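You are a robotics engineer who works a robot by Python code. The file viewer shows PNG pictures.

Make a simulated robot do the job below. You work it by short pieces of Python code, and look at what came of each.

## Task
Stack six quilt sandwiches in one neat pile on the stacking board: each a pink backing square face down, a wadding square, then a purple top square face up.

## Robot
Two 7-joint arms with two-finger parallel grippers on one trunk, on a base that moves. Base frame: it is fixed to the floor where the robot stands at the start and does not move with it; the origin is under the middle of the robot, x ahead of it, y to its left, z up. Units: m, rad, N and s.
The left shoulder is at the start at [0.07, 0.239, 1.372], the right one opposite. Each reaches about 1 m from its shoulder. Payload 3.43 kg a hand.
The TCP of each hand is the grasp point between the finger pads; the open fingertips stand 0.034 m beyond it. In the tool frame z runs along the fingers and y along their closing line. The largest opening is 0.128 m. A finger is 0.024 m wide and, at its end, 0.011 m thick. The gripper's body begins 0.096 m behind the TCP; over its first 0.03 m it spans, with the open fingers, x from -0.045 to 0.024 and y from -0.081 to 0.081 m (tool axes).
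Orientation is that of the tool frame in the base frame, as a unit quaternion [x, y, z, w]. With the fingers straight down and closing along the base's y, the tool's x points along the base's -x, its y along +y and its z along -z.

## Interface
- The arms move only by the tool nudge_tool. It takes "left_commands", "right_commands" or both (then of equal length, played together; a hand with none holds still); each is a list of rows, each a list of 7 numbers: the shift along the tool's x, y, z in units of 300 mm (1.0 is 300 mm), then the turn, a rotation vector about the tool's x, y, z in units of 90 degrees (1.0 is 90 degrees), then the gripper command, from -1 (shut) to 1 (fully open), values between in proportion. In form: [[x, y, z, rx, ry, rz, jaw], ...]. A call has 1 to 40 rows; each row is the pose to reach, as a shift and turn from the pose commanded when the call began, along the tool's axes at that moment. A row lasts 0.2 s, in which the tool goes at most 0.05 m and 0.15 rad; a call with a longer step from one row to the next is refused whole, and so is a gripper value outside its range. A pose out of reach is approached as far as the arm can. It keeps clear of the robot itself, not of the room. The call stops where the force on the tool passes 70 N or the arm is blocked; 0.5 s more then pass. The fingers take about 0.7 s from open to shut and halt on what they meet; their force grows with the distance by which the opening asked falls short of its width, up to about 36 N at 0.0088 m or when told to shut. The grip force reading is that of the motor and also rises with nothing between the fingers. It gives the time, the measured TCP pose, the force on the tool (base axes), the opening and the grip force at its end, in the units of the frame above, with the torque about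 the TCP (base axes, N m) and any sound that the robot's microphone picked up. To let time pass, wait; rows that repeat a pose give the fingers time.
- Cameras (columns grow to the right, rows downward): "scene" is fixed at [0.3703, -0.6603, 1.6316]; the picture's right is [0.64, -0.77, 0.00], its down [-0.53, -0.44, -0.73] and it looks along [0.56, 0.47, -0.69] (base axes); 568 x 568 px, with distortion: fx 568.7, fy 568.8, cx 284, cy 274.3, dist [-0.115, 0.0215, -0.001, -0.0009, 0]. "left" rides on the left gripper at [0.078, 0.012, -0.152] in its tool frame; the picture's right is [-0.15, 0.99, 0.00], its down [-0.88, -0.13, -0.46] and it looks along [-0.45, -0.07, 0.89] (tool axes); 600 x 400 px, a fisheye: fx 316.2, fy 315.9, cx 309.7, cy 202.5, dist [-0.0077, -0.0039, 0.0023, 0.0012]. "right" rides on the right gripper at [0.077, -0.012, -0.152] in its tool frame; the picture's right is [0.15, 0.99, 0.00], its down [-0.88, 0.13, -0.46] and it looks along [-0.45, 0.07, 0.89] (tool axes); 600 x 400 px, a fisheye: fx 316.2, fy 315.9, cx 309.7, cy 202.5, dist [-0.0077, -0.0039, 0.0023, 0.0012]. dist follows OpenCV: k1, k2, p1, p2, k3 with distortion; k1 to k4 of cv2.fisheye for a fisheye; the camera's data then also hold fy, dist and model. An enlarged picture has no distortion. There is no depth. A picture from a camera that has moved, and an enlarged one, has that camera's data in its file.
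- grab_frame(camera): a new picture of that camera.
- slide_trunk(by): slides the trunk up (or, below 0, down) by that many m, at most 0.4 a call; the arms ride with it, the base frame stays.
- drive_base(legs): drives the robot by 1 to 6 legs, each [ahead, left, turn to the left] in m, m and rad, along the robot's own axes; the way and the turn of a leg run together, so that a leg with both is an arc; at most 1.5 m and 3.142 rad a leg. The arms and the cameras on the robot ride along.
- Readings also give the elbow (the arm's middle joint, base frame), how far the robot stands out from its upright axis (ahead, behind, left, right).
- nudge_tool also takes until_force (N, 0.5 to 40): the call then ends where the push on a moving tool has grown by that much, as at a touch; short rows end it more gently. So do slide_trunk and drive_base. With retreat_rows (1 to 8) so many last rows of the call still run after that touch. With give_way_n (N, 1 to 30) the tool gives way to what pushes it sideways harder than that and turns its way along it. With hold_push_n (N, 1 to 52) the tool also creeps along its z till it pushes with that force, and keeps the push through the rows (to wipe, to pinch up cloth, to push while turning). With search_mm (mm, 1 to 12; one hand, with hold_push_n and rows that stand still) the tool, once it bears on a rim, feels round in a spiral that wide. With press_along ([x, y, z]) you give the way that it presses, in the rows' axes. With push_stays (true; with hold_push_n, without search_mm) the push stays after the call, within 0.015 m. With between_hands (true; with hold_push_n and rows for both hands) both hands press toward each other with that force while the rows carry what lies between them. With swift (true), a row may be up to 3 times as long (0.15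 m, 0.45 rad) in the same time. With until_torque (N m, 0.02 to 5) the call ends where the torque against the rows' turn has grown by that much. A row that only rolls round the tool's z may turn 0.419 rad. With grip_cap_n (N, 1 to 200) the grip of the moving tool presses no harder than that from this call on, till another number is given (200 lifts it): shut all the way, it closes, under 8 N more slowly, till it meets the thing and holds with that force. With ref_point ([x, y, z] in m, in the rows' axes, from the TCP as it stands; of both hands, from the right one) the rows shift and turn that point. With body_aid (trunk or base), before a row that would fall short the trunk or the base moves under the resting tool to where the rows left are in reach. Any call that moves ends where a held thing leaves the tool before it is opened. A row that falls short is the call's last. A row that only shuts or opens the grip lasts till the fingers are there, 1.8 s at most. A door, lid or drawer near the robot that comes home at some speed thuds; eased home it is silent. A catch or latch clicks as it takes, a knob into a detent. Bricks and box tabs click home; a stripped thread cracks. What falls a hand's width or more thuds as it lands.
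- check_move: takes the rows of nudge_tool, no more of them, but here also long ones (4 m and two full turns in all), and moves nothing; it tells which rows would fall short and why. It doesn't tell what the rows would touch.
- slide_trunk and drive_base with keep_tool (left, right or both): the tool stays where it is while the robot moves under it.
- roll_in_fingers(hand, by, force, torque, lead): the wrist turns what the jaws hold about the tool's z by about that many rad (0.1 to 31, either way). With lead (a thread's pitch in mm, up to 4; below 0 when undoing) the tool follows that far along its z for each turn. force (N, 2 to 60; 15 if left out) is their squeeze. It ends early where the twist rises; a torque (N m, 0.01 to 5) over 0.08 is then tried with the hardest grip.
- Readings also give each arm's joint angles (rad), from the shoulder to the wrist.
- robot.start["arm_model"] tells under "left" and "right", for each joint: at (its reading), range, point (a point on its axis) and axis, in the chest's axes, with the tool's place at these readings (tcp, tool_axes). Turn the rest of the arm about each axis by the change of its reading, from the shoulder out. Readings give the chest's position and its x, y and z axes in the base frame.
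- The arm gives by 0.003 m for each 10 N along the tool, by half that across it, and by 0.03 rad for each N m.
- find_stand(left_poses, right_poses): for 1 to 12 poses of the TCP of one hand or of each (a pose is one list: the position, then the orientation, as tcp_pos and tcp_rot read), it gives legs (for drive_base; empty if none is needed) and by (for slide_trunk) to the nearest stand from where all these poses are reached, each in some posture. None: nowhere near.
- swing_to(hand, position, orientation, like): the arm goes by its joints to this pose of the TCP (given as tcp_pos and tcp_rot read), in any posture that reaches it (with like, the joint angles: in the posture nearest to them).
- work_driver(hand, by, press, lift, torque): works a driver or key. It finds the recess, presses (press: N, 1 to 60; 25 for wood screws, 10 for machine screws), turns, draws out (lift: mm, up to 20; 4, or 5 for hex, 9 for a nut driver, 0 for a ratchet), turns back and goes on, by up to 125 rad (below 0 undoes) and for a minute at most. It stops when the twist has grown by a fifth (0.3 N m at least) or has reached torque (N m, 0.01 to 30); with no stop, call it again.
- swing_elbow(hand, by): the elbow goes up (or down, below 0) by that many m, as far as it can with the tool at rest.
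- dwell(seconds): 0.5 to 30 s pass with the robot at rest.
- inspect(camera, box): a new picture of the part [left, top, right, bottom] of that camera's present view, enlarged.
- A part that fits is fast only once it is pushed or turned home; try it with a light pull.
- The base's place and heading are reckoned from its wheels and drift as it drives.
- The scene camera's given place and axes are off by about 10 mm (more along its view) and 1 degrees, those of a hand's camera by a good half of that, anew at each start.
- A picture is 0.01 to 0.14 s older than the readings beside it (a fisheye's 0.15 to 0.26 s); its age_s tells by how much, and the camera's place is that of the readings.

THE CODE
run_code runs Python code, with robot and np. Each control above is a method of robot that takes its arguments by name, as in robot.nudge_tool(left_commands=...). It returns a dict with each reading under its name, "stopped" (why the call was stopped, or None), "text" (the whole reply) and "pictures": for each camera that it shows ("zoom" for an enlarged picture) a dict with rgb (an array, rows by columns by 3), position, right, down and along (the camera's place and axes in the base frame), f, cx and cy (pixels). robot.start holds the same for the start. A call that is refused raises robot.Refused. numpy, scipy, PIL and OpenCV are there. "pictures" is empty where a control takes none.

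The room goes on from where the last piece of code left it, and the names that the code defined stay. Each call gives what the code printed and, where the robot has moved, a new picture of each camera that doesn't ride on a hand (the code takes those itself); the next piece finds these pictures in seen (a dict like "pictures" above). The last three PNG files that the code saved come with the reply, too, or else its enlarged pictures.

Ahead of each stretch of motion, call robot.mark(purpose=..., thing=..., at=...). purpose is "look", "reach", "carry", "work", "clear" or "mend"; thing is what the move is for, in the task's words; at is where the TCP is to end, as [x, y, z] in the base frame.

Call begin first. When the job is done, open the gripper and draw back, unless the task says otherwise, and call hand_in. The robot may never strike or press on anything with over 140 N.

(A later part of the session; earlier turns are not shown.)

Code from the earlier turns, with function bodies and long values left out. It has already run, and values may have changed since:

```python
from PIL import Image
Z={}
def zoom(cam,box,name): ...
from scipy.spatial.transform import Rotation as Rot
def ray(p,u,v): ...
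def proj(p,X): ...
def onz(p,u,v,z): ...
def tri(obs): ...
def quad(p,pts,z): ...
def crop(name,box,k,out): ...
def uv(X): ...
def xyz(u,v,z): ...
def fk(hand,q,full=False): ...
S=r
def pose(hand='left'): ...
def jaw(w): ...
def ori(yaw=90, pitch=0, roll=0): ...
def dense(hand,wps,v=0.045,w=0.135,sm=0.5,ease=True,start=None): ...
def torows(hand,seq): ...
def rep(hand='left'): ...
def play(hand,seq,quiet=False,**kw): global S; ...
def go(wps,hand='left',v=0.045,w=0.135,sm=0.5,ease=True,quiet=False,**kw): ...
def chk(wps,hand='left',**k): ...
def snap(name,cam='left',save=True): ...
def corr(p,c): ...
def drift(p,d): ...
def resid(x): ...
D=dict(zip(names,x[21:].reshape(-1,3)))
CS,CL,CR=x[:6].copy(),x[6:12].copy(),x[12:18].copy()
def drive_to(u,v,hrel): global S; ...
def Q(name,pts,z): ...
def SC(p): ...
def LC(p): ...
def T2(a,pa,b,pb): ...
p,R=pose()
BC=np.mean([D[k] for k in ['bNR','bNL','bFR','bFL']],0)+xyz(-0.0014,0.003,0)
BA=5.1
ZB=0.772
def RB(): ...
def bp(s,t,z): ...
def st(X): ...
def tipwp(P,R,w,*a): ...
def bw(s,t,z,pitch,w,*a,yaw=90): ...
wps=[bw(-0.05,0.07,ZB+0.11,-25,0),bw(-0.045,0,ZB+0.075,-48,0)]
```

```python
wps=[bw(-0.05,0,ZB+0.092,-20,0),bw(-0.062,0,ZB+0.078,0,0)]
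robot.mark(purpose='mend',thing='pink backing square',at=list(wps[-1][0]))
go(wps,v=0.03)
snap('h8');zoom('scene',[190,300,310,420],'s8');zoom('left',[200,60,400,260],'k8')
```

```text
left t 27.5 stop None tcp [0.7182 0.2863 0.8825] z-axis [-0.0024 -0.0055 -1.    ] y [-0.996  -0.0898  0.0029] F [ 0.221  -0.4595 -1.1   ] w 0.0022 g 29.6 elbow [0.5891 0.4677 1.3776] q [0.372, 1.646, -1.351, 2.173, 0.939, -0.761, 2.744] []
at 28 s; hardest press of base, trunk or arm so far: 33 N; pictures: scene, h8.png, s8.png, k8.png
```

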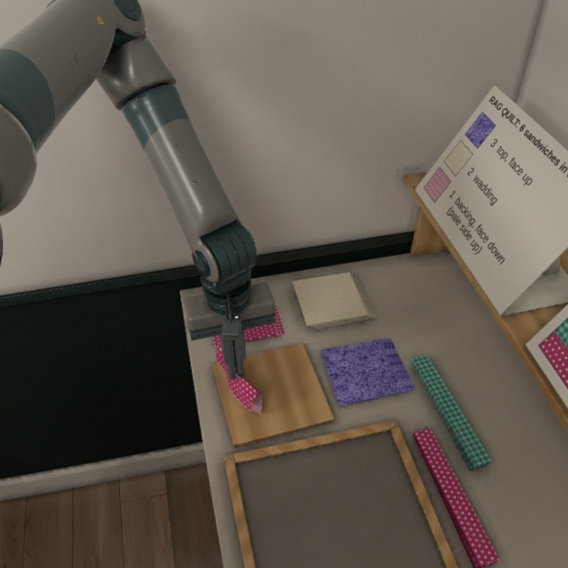

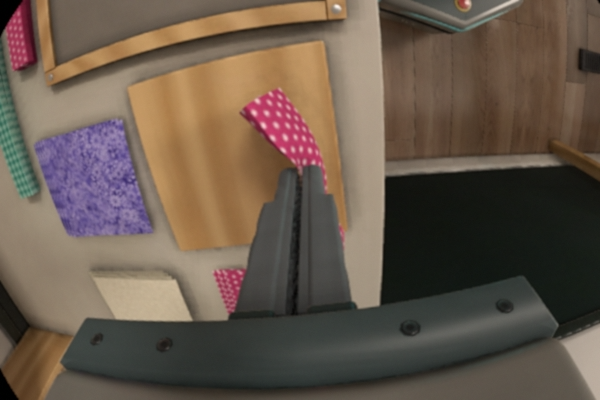

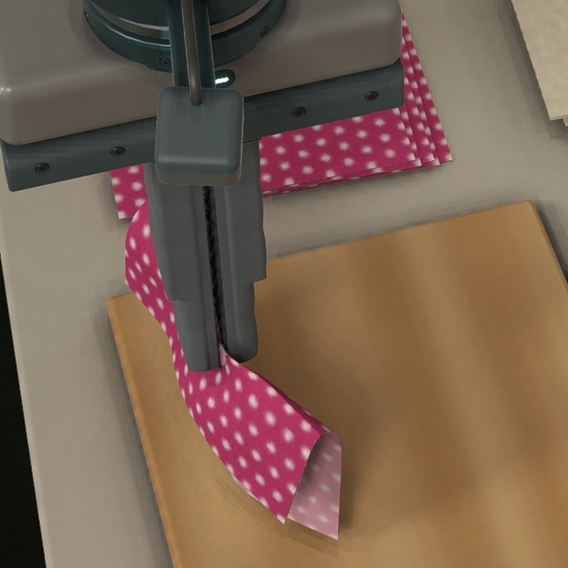

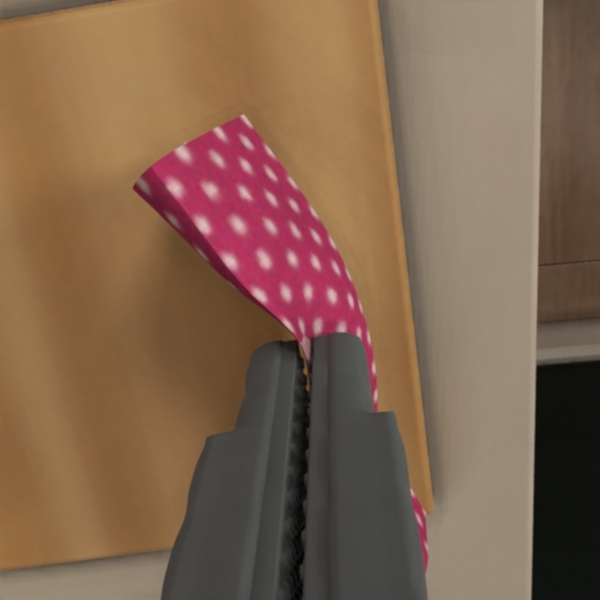

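```python
for a,b in [((285,523),(244,115)),((328,433),(140,182)),((338,540),(184,144))]: print(st(T2('s8',a,'k8',b)))
wps=[bw(-0.05,0,ZB+0.058,0,0),bw(-0.02,0,ZB+0.038,-8,0)]
robot.mark(purpose='carry',thing='pink backing square',at=list(bw(0,0,ZB+0.012,-45,0)[0]))
go(wps,v=0.012)
snap('h9');zoom('scene',[200,320,320,440],'s9');zoom('left',[200,60,420,280],'k9')
```

```text
[0.7332 0.2303 0.8148] [0.0003, 0.0003]
[-0.0514 -0.0587  0.8148]
[0.7518 0.238  0.8539] [0.0003, 0.0003]
[-0.0322 -0.0527  0.8539]
[0.7537 0.2404 0.7824] [0.0003, 0.0003]
[-0.0301 -0.0505  0.7824]
left t 29.8 stop None tcp [0.7642 0.2909 0.8449] z-axis [-0.1335 -0.0106 -0.991 ] y [-0.987  -0.0893  0.1339] F [0.3172 1.2407 0.    ] w 0.0022 g 29.9 elbow [0.6168 0.4539 1.3173] q [0.429, 1.496, -1.281, 1.922, 1.25, -0.904, 2.438] []
at 30 s; hardest press of base, trunk or arm so far: 33 N; pictures: scene, h9.png, s9.png, k9.png
```

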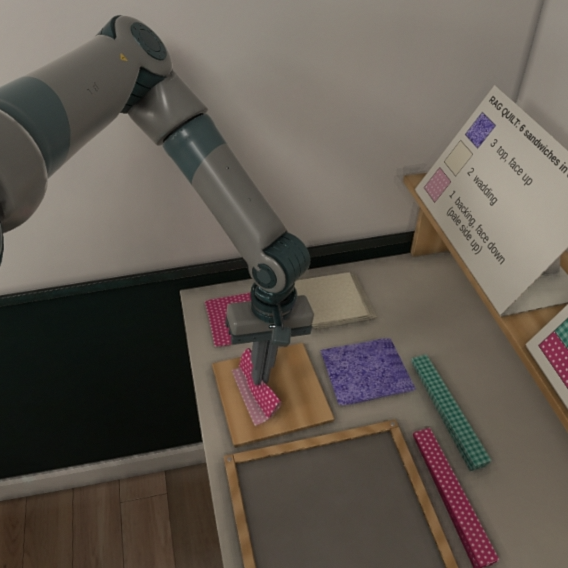

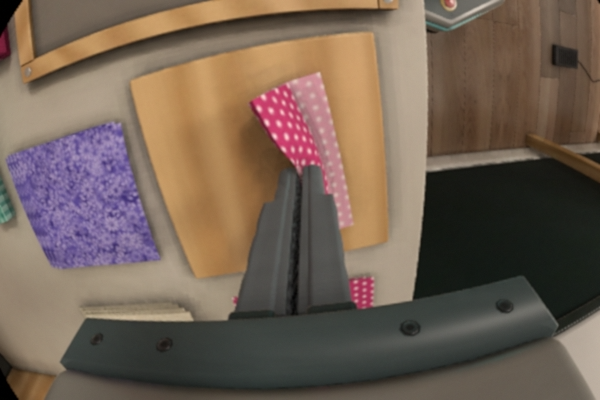

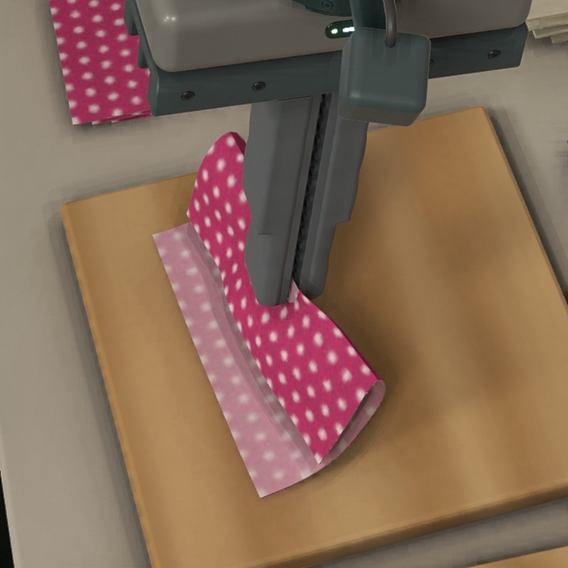

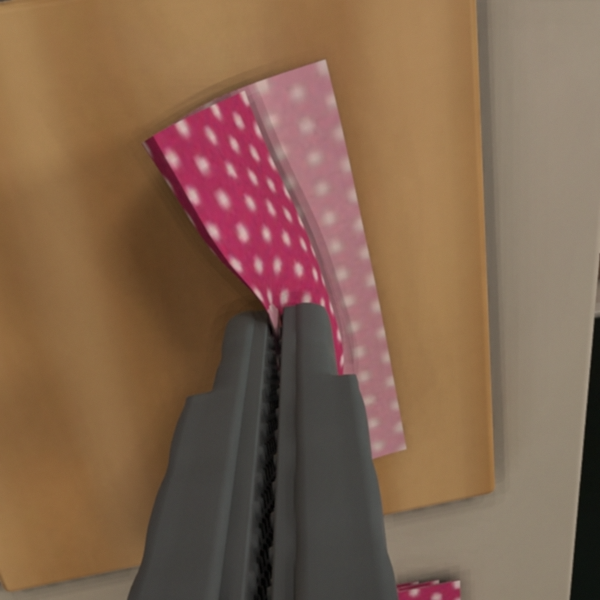

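```python
for a,b in [((260,497),(326,60)),((153,236),(407,448)),((318,463),(243,91)),((383,385),(148,141))]: print('st',st(T2('s9',a,'k9',b)))
for a,b in [((63,206),(492,489)),((484,107),(8,588))]: print('board',st(T2('s9',a,'k9',b)))
```

```text
[0.74   0.2276 0.7712] [0.0007, 0.0007]
st [-0.0449 -0.062   0.7712]
[0.7167 0.3553 0.7688] [0.0005, 0.0005]
st [-0.0568  0.0672  0.7688]
[0.7633 0.2335 0.7773] [0.0012, 0.0012]
st [-0.0211 -0.0582  0.7773]
[0.7886 0.2397 0.8115] [0.0007, 0.0007]
st [ 0.0046 -0.0543  0.8115]
[0.6831 0.379  0.7667] [0.0005, 0.0005]
board [-0.0881  0.0938  0.7667]
[0.8597 0.3861 0.7783] [0.0006, 0.0006]
board [0.0884 0.0852 0.7783]
at 30 s; hardest press of base, trunk or arm so far: 33 N; pictures: none, as the robot has not moved
```

```python
wps=[bw(0.0,-0.002,ZB+0.014,-12,0,yaw=87)]
go(wps,v=0.012)
snap('h10');zoom('scene',[200,320,320,440],'s10')
robot.mark(purpose='clear',thing='pink backing square',at=list(bw(0.02,-0.002,ZB+0.012,-6,0.04,yaw=87)[0]))
go([bw(0.02,-0.002,ZB+0.012,-6,0.04,yaw=87)],v=0.008)
snap('h11');zoom('scene',[200,320,320,440],'s11');zoom('left',[200,60,420,280],'k11')
Image.fromarray(Z['s10']['rgb']).save('s10.png')
```

```text
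left t 31.1 stop None tcp [0.7859 0.2919 0.8183] z-axis [-0.2007 -0.0152 -0.9795] y [-0.9787 -0.0412  0.2012] F [-0.0787 -0.5602 -0.2   ] w 0.0022 g 29.6 elbow [0.637  0.4388 1.2829] q [0.459, 1.396, -1.262, 1.766, 1.351, -0.988, 2.26] []
left t 32.5 stop None tcp [0.8038 0.2953 0.819 ] z-axis [-0.1123 -0.0128 -0.9936] y [-0.9931 -0.0338  0.1126] F [0.4398 0.081  0.2   ] w 0.0402 g 0.0 elbow [0.6308 0.4442 1.2883] q [0.449, 1.408, -1.257, 1.778, 1.279, -0.915, 2.299] []
at 33 s; hardest press of base, trunk or arm so far: 33 N; pictures: scene, s11.png, k11.png, s10.png
```

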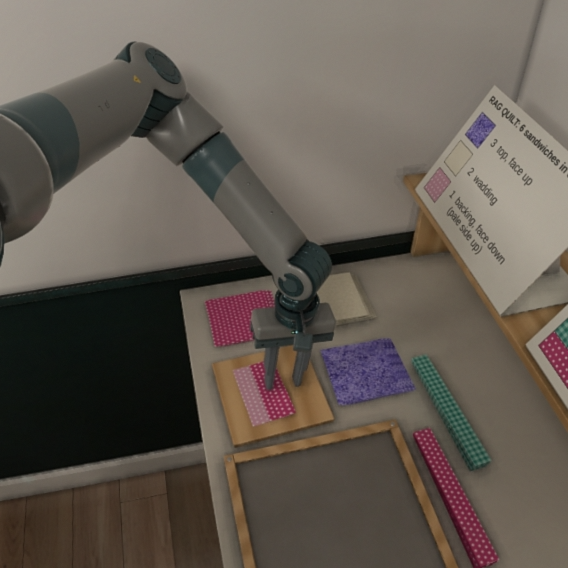

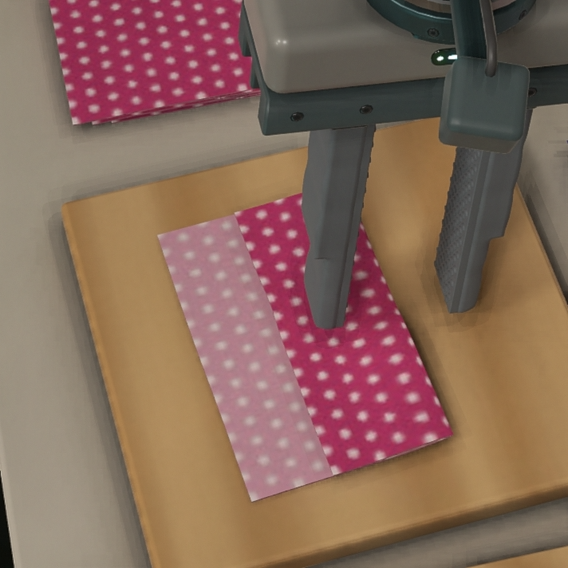

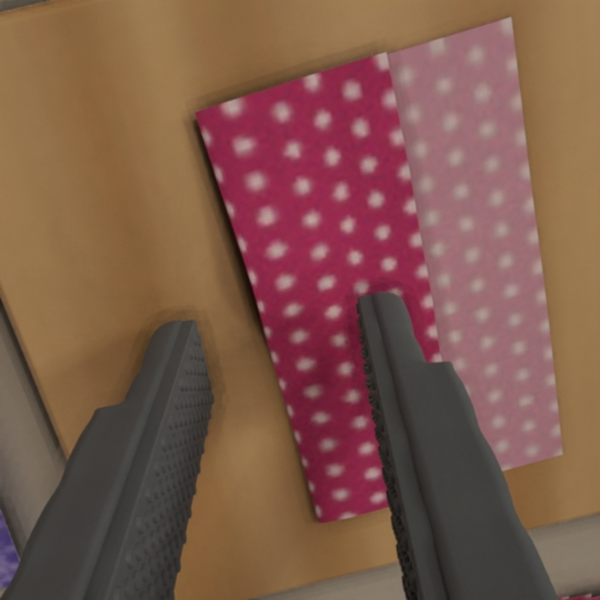

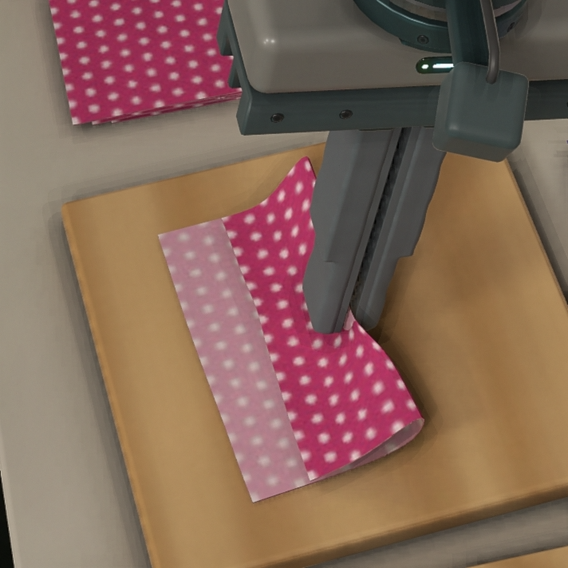

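```python
for a,b in [((252,501),(511,17)),((158,235),(562,453)),((333,475),(386,53)),((452,432),(196,113)),((344,326),(360,295))]: print('st',st(T2('s11',a,'k11',b)))
zoom('scene',[255,385,305,435],'s11b')
print(st(np.array([onz(LC(Z['k11']),*q,0.773) for q in [(511,17),(562,453),(386,53),(196,113),(320,521)]])))
```

```text
[0.7367 0.2256 0.7724] [0.0007, 0.0007]
st [-0.0483 -0.0637  0.7724]
[0.7188 0.3537 0.7701] [0.0, 0.0]
st [-0.0548  0.0655  0.7701]
[0.7679 0.2299 0.773 ] [0.0009, 0.0009]
st [-0.0169 -0.0622  0.773 ]
[0.8151 0.2373 0.7762] [0.0015, 0.0015]
st [ 0.0307 -0.0591  0.7762]
[0.782  0.2855 0.7853] [0.0002, 0.0002]
st [ 0.0021 -0.0081  0.7853]
[[-0.0475 -0.0643  0.773 ]
 [-0.0536  0.0635  0.773 ]
 [-0.0161 -0.0628  0.773 ]
 [ 0.0323 -0.0593  0.773 ]
 [ 0.0259  0.0672  0.773 ]]
at 33 s; hardest press of base, trunk or arm so far: 33 N; pictures: s11b.png
```

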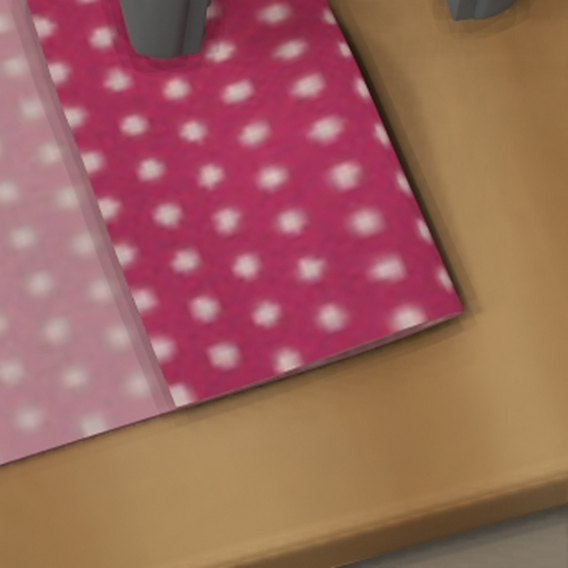

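```python
robot.mark(purpose='mend',thing='pink backing square',at=list(bw(-0.0015,0.001,ZB+0.001,0,0.03,yaw=92.7)[0]))
go([bw(-0.0015,0.001,ZB+0.010,0,0.030,yaw=92.7),bw(-0.0015,0.001,ZB+0.003,0,0.030,yaw=92.7)],v=0.012)
snap('h12');zoom('left',[255,115,375,235],'k12');zoom('scene',[225,350,305,430],'s12')
p,R=pose();print(st(p))
```

```text
left t 34.3 stop None tcp [0.7777 0.2948 0.8083] z-axis [ 0.  0. -1.] y [-0.9911 -0.1335  0.    ] F [0.0371 1.2801 3.6   ] w 0.0297 g 0.5 elbow [0.6171 0.4534 1.2999] q [0.354, 1.452, -1.286, 1.885, 1.035, -0.761, 2.62] []
[-0.0014  0.0015  0.8083]
at 34 s; hardest press of base, trunk or arm so far: 33 N; pictures: scene, h12.png, k12.png, s12.png
```

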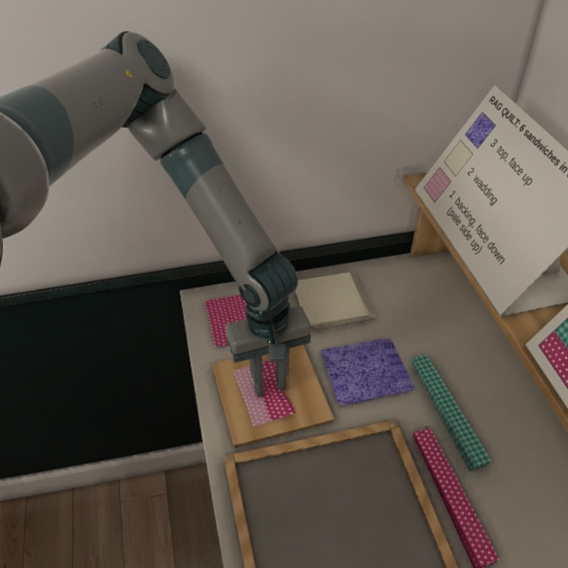

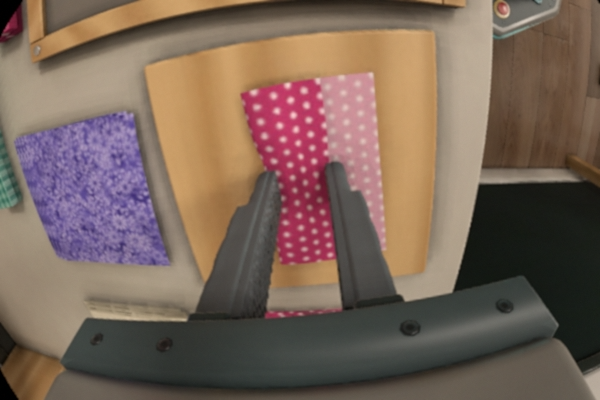

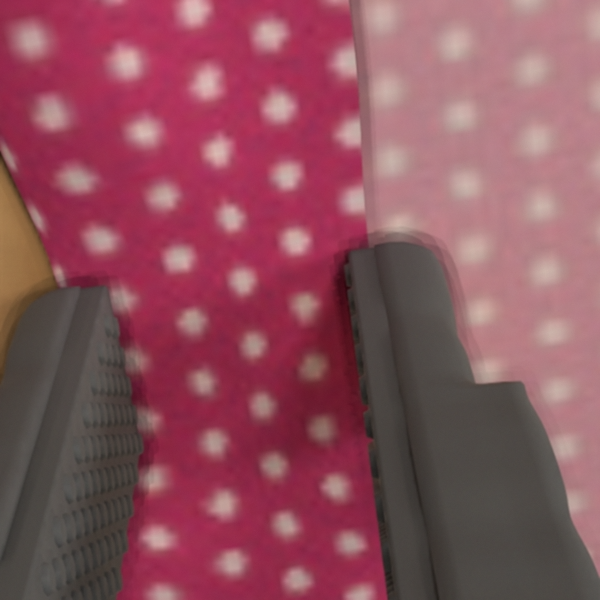

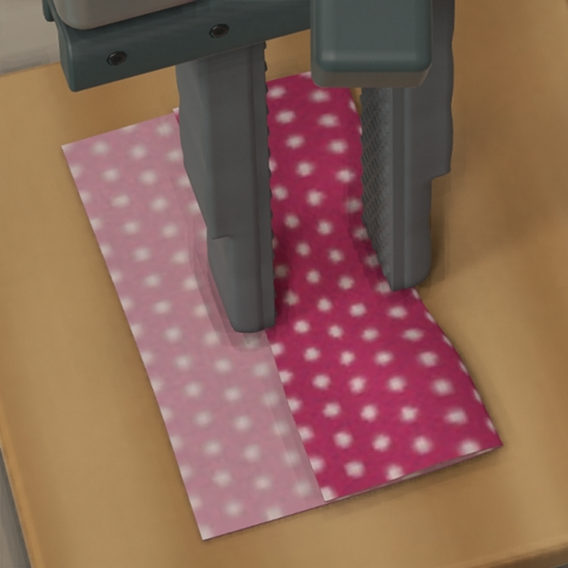

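```python
def pinch(w0,keep,push=3,n=5,hold=2,pre=0):
    # keep: +1 the +y finger stays, -1 the -y finger stays, 0 both move
    p,R=pose();y=R.apply([0,1,0])
    ws=[w0]*pre+list(np.linspace(w0,0,n+1)[1:])+[0]*hold
    return play('left',[(p+keep*y*(w0-w)/2,R,w) for w in ws],hold_push_n=push)
r=pinch(0.030,-1,3,n=6,hold=3)
snap('h13');zoom('left',[220,60,420,260],'k13');zoom('scene',[225,350,305,430],'s13')
```

```text
left t 36.3 stop None tcp [0.7911 0.2966 0.809 ] z-axis [ 0.0029 -0.0034 -1.    ] y [-0.9908 -0.1352 -0.0024] F [-0.721   0.4584  2.5   ] w 0.0 g 25.4 elbow [0.6204 0.4508 1.2999] q [0.37, 1.442, -1.274, 1.852, 1.075, -0.768, 2.573] []
at 36 s; hardest press of base, trunk or arm so far: 33 N; pictures: scene, h13.png, k13.png, s13.png
```

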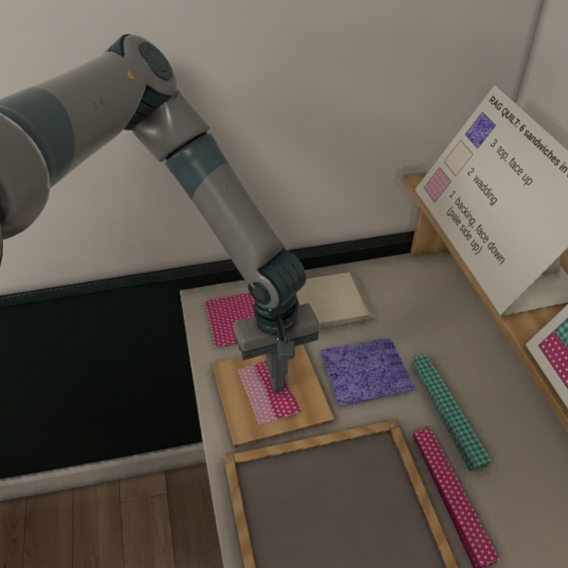

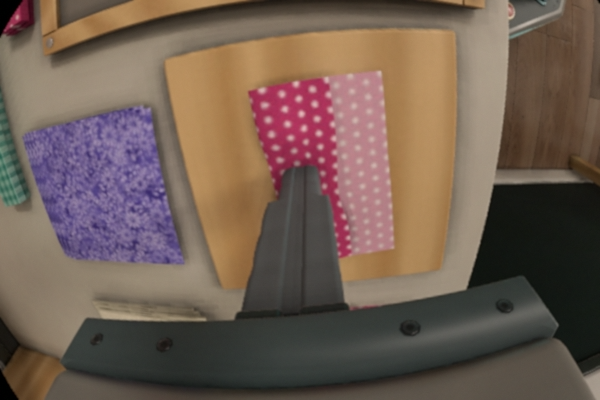

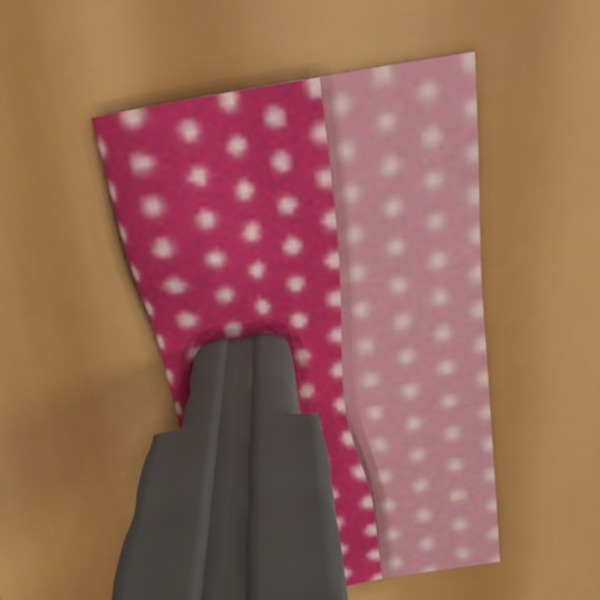

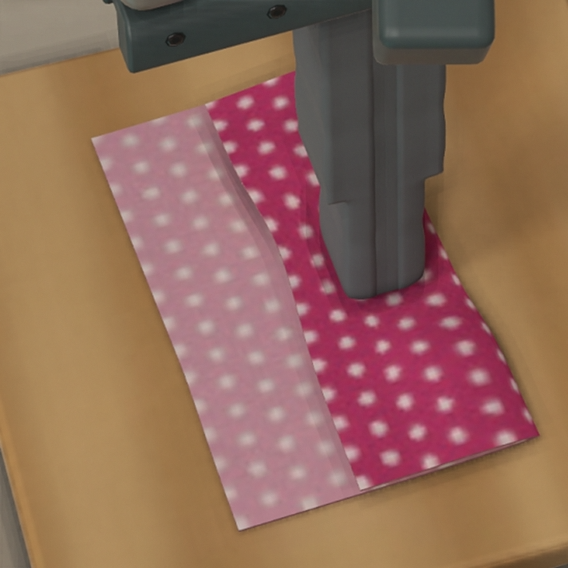

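```python
zoom('scene',[268,392,308,432],'s13b');zoom('left',[235,70,335,170],'k13b');zoom('left',[310,180,400,270],'k13c')
for a,b in [((238,529),(475,51)),((92,139),(500,561)),((359,490),(320,77)),((540,436),(92,118)),((203,105),(382,577))]: print('st',st(T2('s13',a,'k13',b)))
```

```text
[0.746  0.2266 0.7737] [0.0004, 0.0004]
st [-0.039  -0.0636  0.7737]
[0.7273 0.3512 0.7731] [0.0003, 0.0003]
st [-0.0465  0.0622  0.7731]
[0.7771 0.2309 0.7745] [0.0005, 0.0005]
st [-0.0077 -0.062   0.7745]
[0.8244 0.2381 0.7731] [0.0005, 0.0005]
st [ 0.0401 -0.0591  0.7731]
[0.7583 0.3581 0.7707] [0.0002, 0.0002]
st [-0.0151  0.0663  0.7707]
at 36 s; hardest press of base, trunk or arm so far: 33 N; pictures: s13b.png, k13b.png, k13c.png
```

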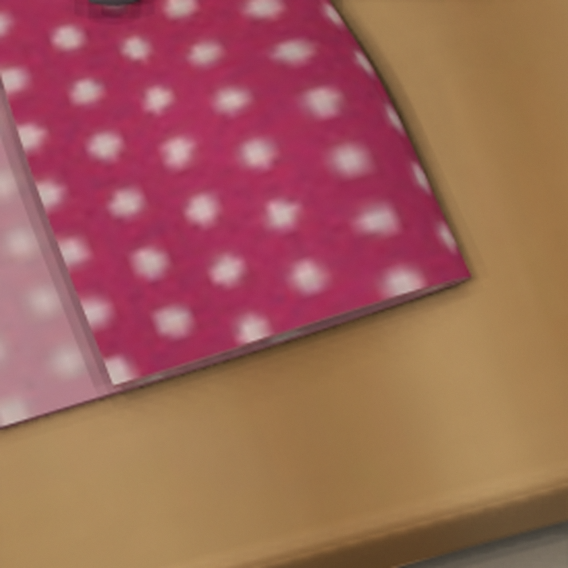

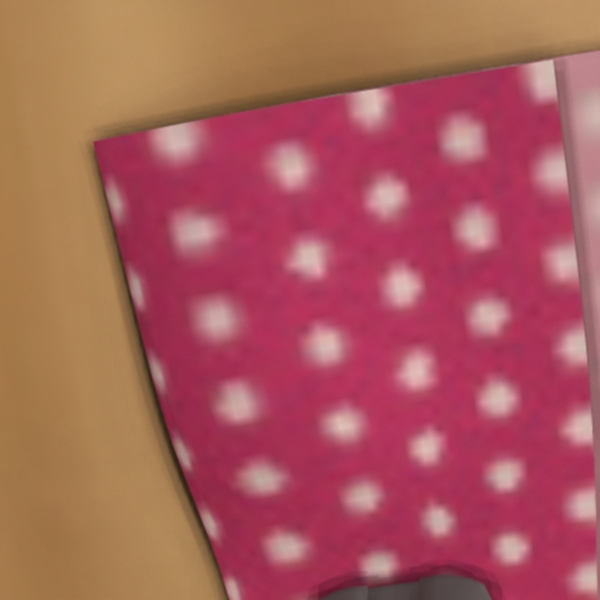

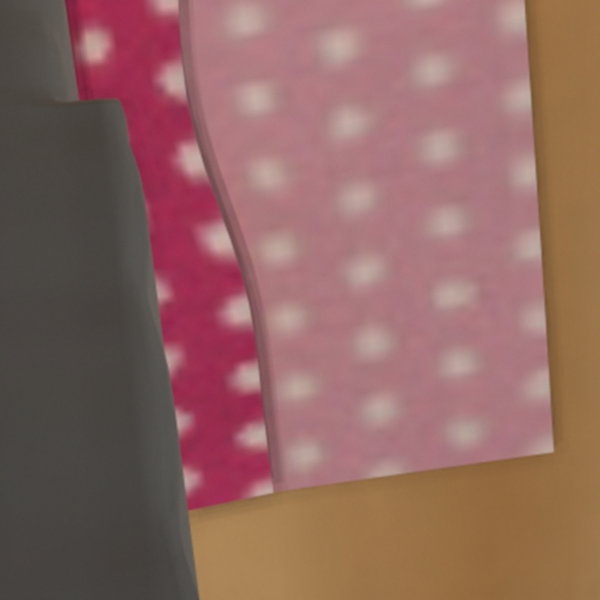

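```python
print(st(onz(LC(Z['k13']),485,320,0.773)),st(onz(LC(Z['k13']),343,335,0.774)))
robot.mark(purpose='mend',thing='pink backing square',at=list(bw(-0.024,0,ZB+0.001,1.8,0.042,yaw=93.4)[0]))
go([bw(0.008,0,ZB+0.014,0,0.0,yaw=93),bw(-0.022,0,ZB+0.012,1.8,0.042,yaw=93.4),bw(-0.024,0,ZB+0.003,1.8,0.042,yaw=93.4)],v=0.012)
p,R=pose();r=play('left',[(p,R,0.042)]*6,hold_push_n=7)
def load():
    p,R=pose();F=R.inv().apply(S.get('left_mean force',S['left_force']));T=R.inv().apply(S['left_torque'])
    print('F tool',F,'T tool',T,'load centre y',(T[0]+0.034*F[1])/F[2],'x',-(T[1]-0.034*F[0])/F[2],'tip',st(p+R.apply([0,0,0.034])))
load()
snap('h14');zoom('left',[255,115,375,235],'k14');zoom('scene',[225,350,305,430],'s14')
```

```text
[-0.0417 -0.0062  0.773 ] [-0.0085 -0.0062  0.774 ]
left t 38.2 stop None tcp [0.7559 0.2905 0.8083] z-axis [ 0.0272  0.0083 -0.9996] y [-0.989  -0.1449 -0.0281] F [ 0.4201 -0.059   0.3   ] w 0.0418 g 0.2 elbow [0.6104 0.4543 1.3073] q [0.304, 1.475, -1.299, 1.951, 0.902, -0.726, 2.758] []
left t 39.6 stop None tcp [0.756  0.2906 0.808 ] z-axis [ 0.0268  0.002  -0.9996] y [-0.9891 -0.145  -0.0268] F [-0.2002  0.0995  7.2   ] w 0.0419 g 1.0 elbow [0.6104 0.4543 1.3073] q [0.304, 1.473, -1.297, 1.948, 0.908, -0.726, 2.752] []
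F tool [ 0.2306 -0.4963 -5.5283] T tool [-0.1341  0.0054  0.0196] load centre y 0.027311739051526437 x -0.00043420773306093995 tip [-0.0225 -0.0008  0.774 ]
at 40 s; hardest press of base, trunk or arm so far: 33 N; pictures: scene, h14.png, k14.png, s14.png
```

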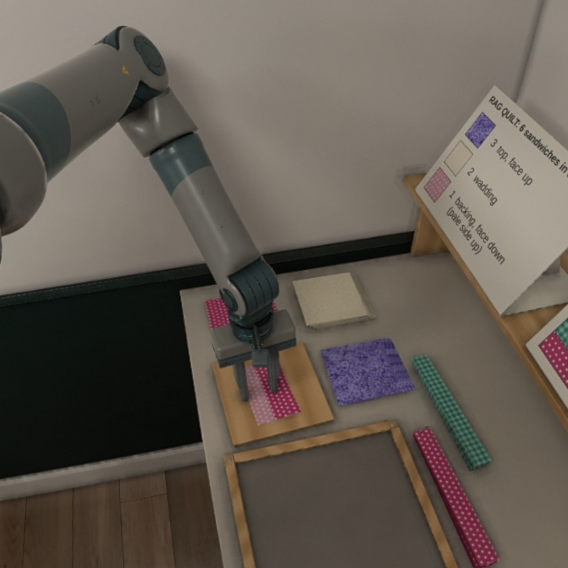

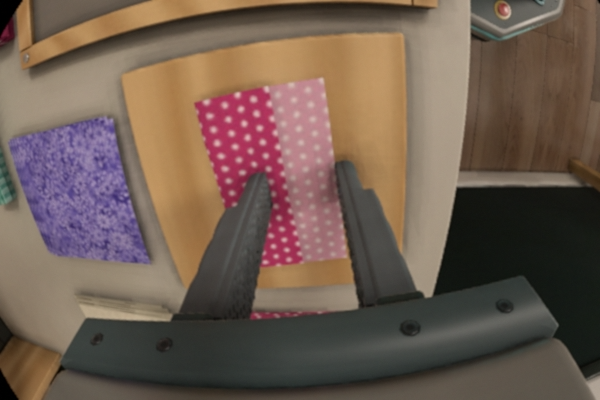

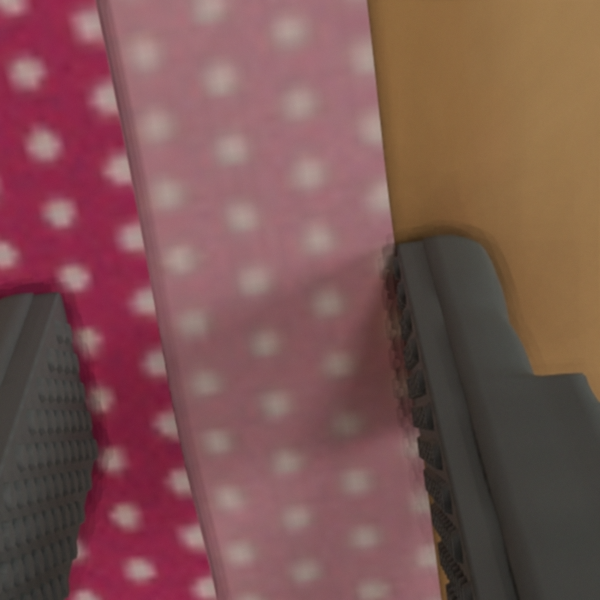

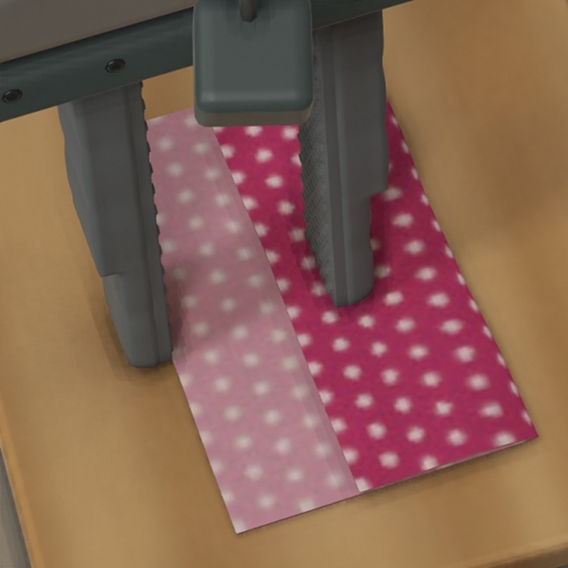

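```python
p,R=pose();tip=p+R.apply([0,0,0.034]);R2=RB()*ori(93.4,1.0);p2=tip-R2.apply([0,0,0.034])
seq=[(p2,R2,w) for w in [0.042,0.042,0.035,0.028,0.021,0.014,0.007,0,0,0]]
r=play('left',seq,hold_push_n=5);load()
snap('h15');zoom('left',[220,60,420,260],'k15');zoom('scene',[225,350,305,430],'s15')
```

```text
left t 47.6 stop None tcp [0.7563 0.2889 0.8084] z-axis [ 0.0231  0.0035 -0.9997] y [-0.9892 -0.145  -0.0233] F [0.059  0.4201 5.2   ] w 0.0086 g 4.6 elbow [0.6112 0.4514 1.3049] q [0.305, 1.471, -1.295, 1.946, 0.915, -0.731, 2.749] []
F tool [-0.3143 -0.1322 -5.1983] T tool [ 0.0144  0.0259 -0.0206] load centre y -0.0019031386598466944 x 0.007028428096502564 tip [-0.0224 -0.0023  0.7744]
at 48 s; hardest press of base, trunk or arm so far: 33 N; pictures: scene, h15.png, k15.png, s15.png
```

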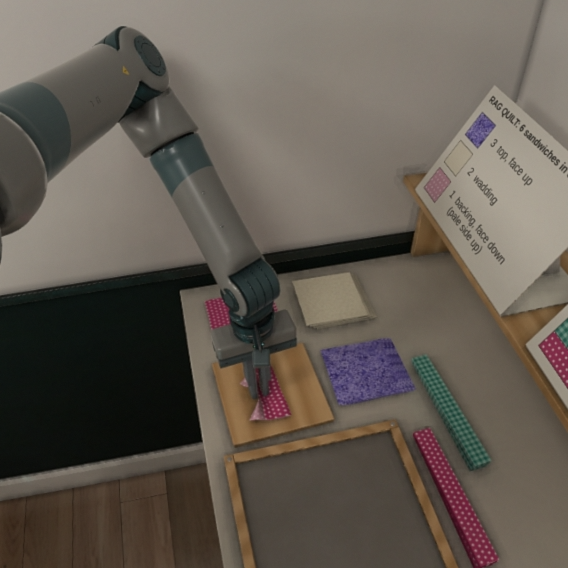

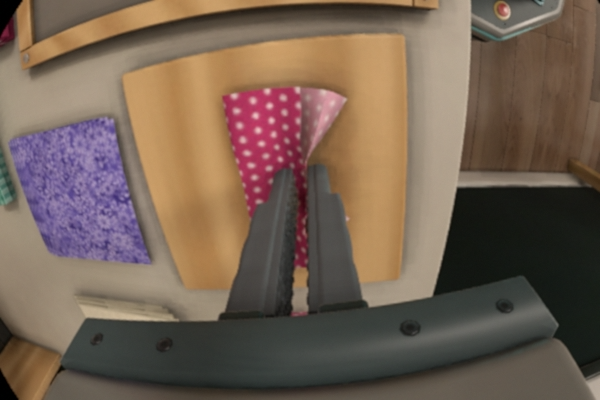

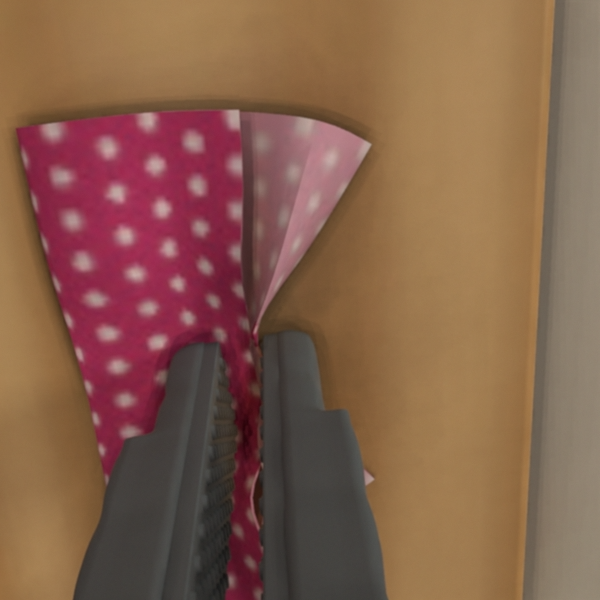

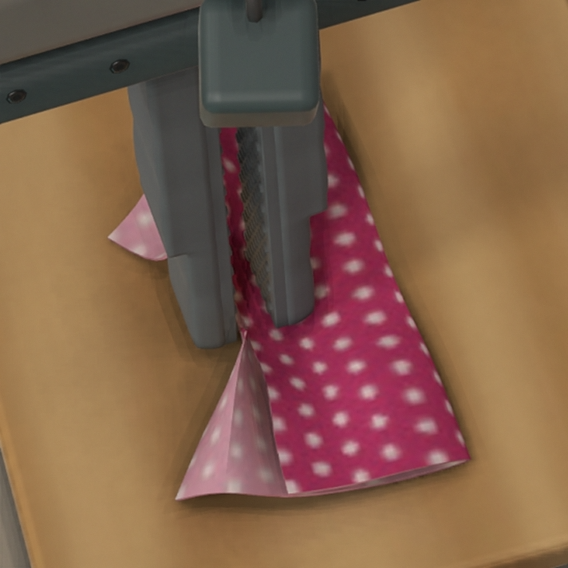

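```python
print(r['text'])
zoom('left',[265,150,345,270],'k15b');zoom('scene',[243,375,278,410],'s15b')
```

```text
time_s: 47.6
left_tcp_pos: [0.7779, -0.2244, 0.8084]
left_tcp_rot: [-0.51, 0.86, -0.01, 0.006]
left_force: [0.3, 0.3, 5.2]
left_mean force: [0.16, 0.27, 5.2]
left_torque: [-0.03, 0.0, 0.02]
left_width: 0.0086
left_gripper_force: 4.6
left_joint angles: [0.305, 1.471, -1.295, 1.946, 0.915, -0.731, 2.749]
left_elbow: [0.7598, -0.0073, 1.3049]
right_tcp_pos: [0.2451, -0.8472, 1.0894]
right_tcp_rot: [0.441, 0.897, 0.001, -0.001]
right_force: [-0.1, 0.1, -0.7]
right_mean force: [-0.06, 0.01, -0.07]
right_torque: [0.02, 0.0, -0.02]
right_width: 0.1281
right_gripper_force: 0.1
right_joint angles: [1.03, 0.918, -1.04, 2.295, 1.382, -1.84, 1.265]
right_elbow: [-0.0748, -0.9275, 1.2462]
left joints allow a turn about the tool's z of: [5.76, -0.175]
trunk travel left (down, up): [-0.853, 0.087]
robot x, y, heading: [0.1765, -0.3311, -0.916]
stands out: [0.501, 0.299, 0.735, 0.643]
chest position: [0.1787, -0.3321, 1.3731]
chest axes: [[0.6108, -0.7918, -0.0023], [0.7918, 0.6108, -0.0004], [0.0017, -0.0015, 1.0]]
hardest press of base, trunk or arm so far: 33 N
stops so far: 1
at 48 s; hardest press of base, trunk or arm so far: 33 N; pictures: k15b.png, s15b.png
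```

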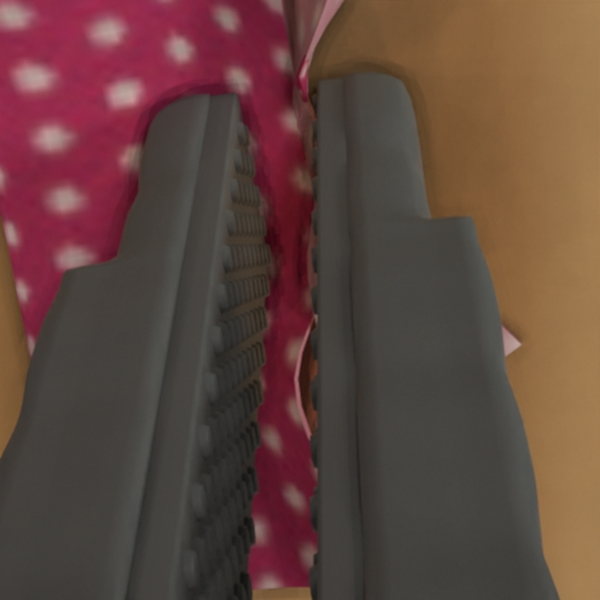

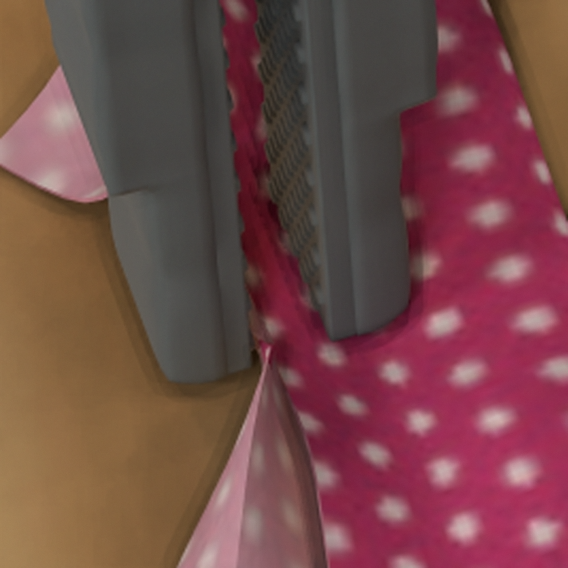

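```python
print(st(T2('s15b',(265,347),'k15b',(303,95))),st(T2('s15',(177,499),'k15',(371,146))),st(T2('s15',(228,495),'k15',(315,120))),st(T2('s15',(288,493),'k15',(240,110))))
p,R=pose()
r=play('left',[(p,R,0)]*2,hold_push_n=3);load()
snap('h16');zoom('left',[220,60,420,260],'k16');zoom('scene',[225,350,305,430],'s16')
```

```text
[0.7568 0.2836 0.7726] [0.0, 0.0]
[0.7321 0.2386 0.7729] [0.0003, 0.0003]
[0.7442 0.2326 0.7803] [0.0002, 0.0002]
[0.759  0.2308 0.7792] [0.0001, 0.0001]
[-0.0232 -0.0077  0.7726] [-0.0518 -0.0503  0.7729] [-0.0403 -0.0575  0.7803] [-0.0256 -0.0605  0.7792]
left t 48.5 stop None tcp [0.7568 0.2913 0.8078] z-axis [ 0.0231  0.0035 -0.9997] y [-0.9892 -0.145  -0.0233] F [-0.0579 -0.9201  4.9   ] w 0.0024 g 19.3 elbow [0.6154 0.4526 1.3065] q [0.304, 1.473, -1.295, 1.946, 0.915, -0.728, 2.747] []
F tool [ 0.4939  0.3367 -3.7889] T tool [0.0008 0.023  0.0295] load centre y -0.0032378576648072178 x 0.0016482719129440558 tip [-0.0217 -0.      0.7738]
at 49 s; hardest press of base, trunk or arm so far: 33 N; pictures: scene, h16.png, k16.png, s16.png
```

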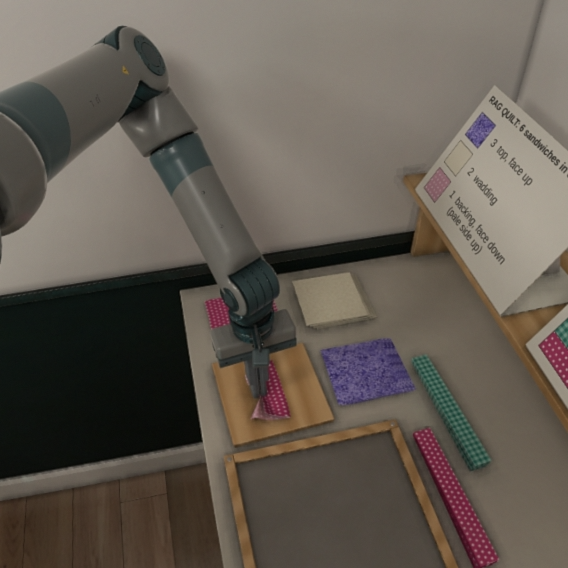

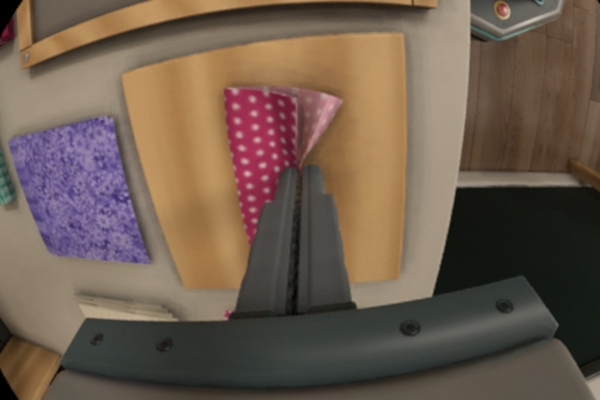

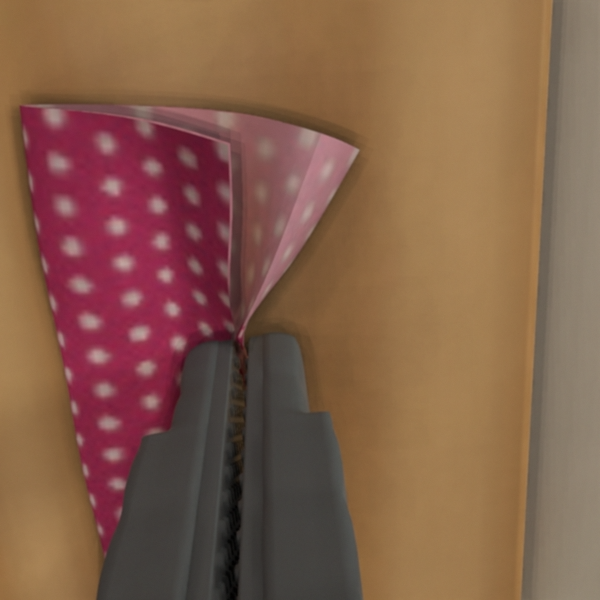

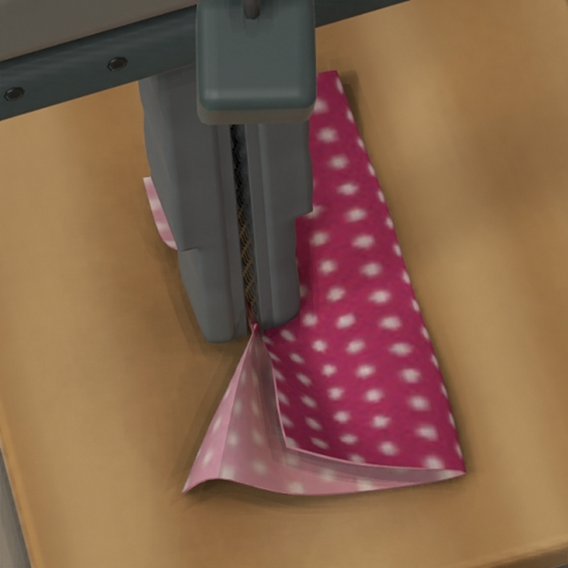

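```python
go([bw(-0.015,0,ZB+0.03,0,0,0.012,yaw=92),bw(-0.02,0,ZB+0.075,0,0,0.02,yaw=90)])
snap('h17');zoom('left',[200,60,420,280],'k17');zoom('scene',[205,320,315,430],'s17')
```

```text
left t 50.3 stop None tcp [0.7582 0.2931 0.8791] z-axis [-0.0029  0.0034 -1.    ] y [-0.9955 -0.0943  0.0025] F [ 0.7604 -0.1783 -0.2   ] w 0.002 g 18.8 elbow [0.5984 0.4626 1.3606] q [0.353, 1.604, -1.243, 2.077, 1.061, -0.808, 2.623] []
at 51 s; hardest press of base, trunk or arm so far: 33 N; pictures: scene, h17.png, k17.png, s17.png
```

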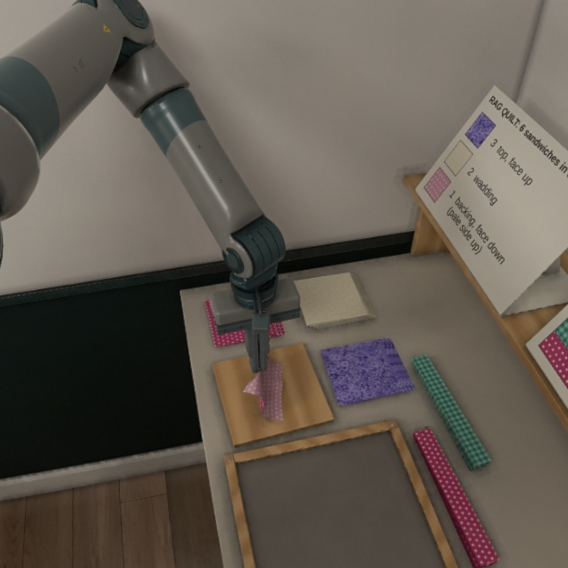

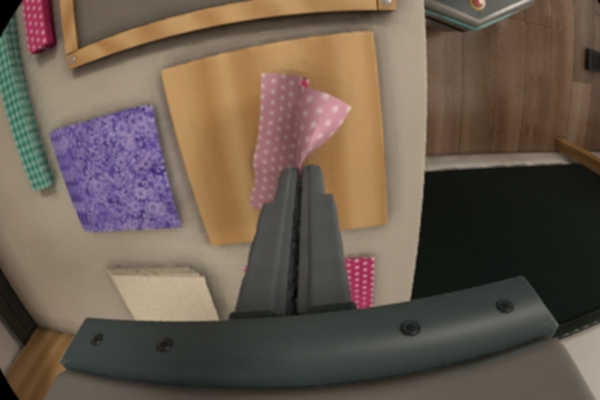

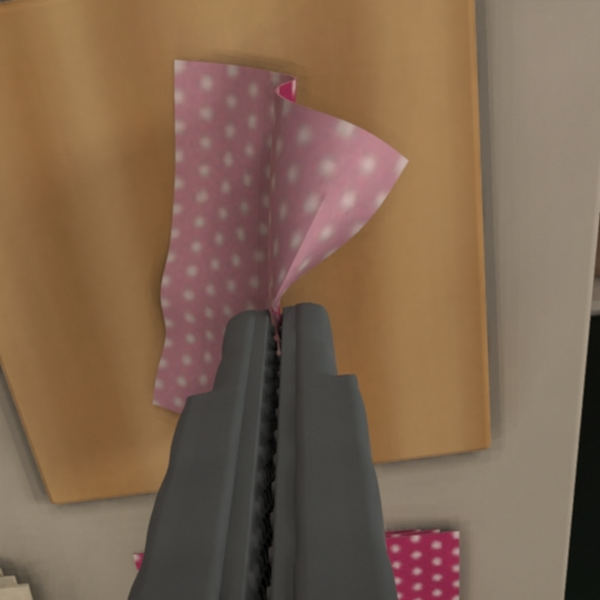

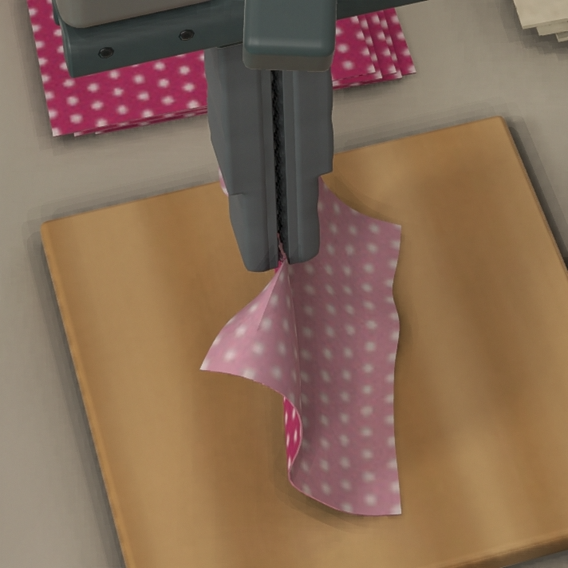

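```python
robot.mark(purpose='carry',thing='pink backing square',at=list(bw(-0.032,0,ZB+0.005,0,0)[0]))
go([bw(0.0,0,ZB+0.112,0,0),bw(0.07,0,ZB+0.112,0,0)],v=0.025)
snap('h18');zoom('left',[200,60,420,280],'k18');zoom('scene',[245,300,355,410],'s18')
```

```text
left t 52.2 stop None tcp [0.8488 0.2963 0.9193] z-axis [-0.0008 -0.0018 -1.    ] y [-0.9963 -0.0854  0.001 ] F [ 0.698   0.9016 -0.4   ] w 0.002 g 19.4 elbow [0.6135 0.4569 1.3446] q [0.469, 1.541, -1.084, 1.925, 1.302, -1.007, 2.377] []
at 53 s; hardest press of base, trunk or arm so far: 33 N; pictures: scene, h18.png, k18.png, s18.png
```

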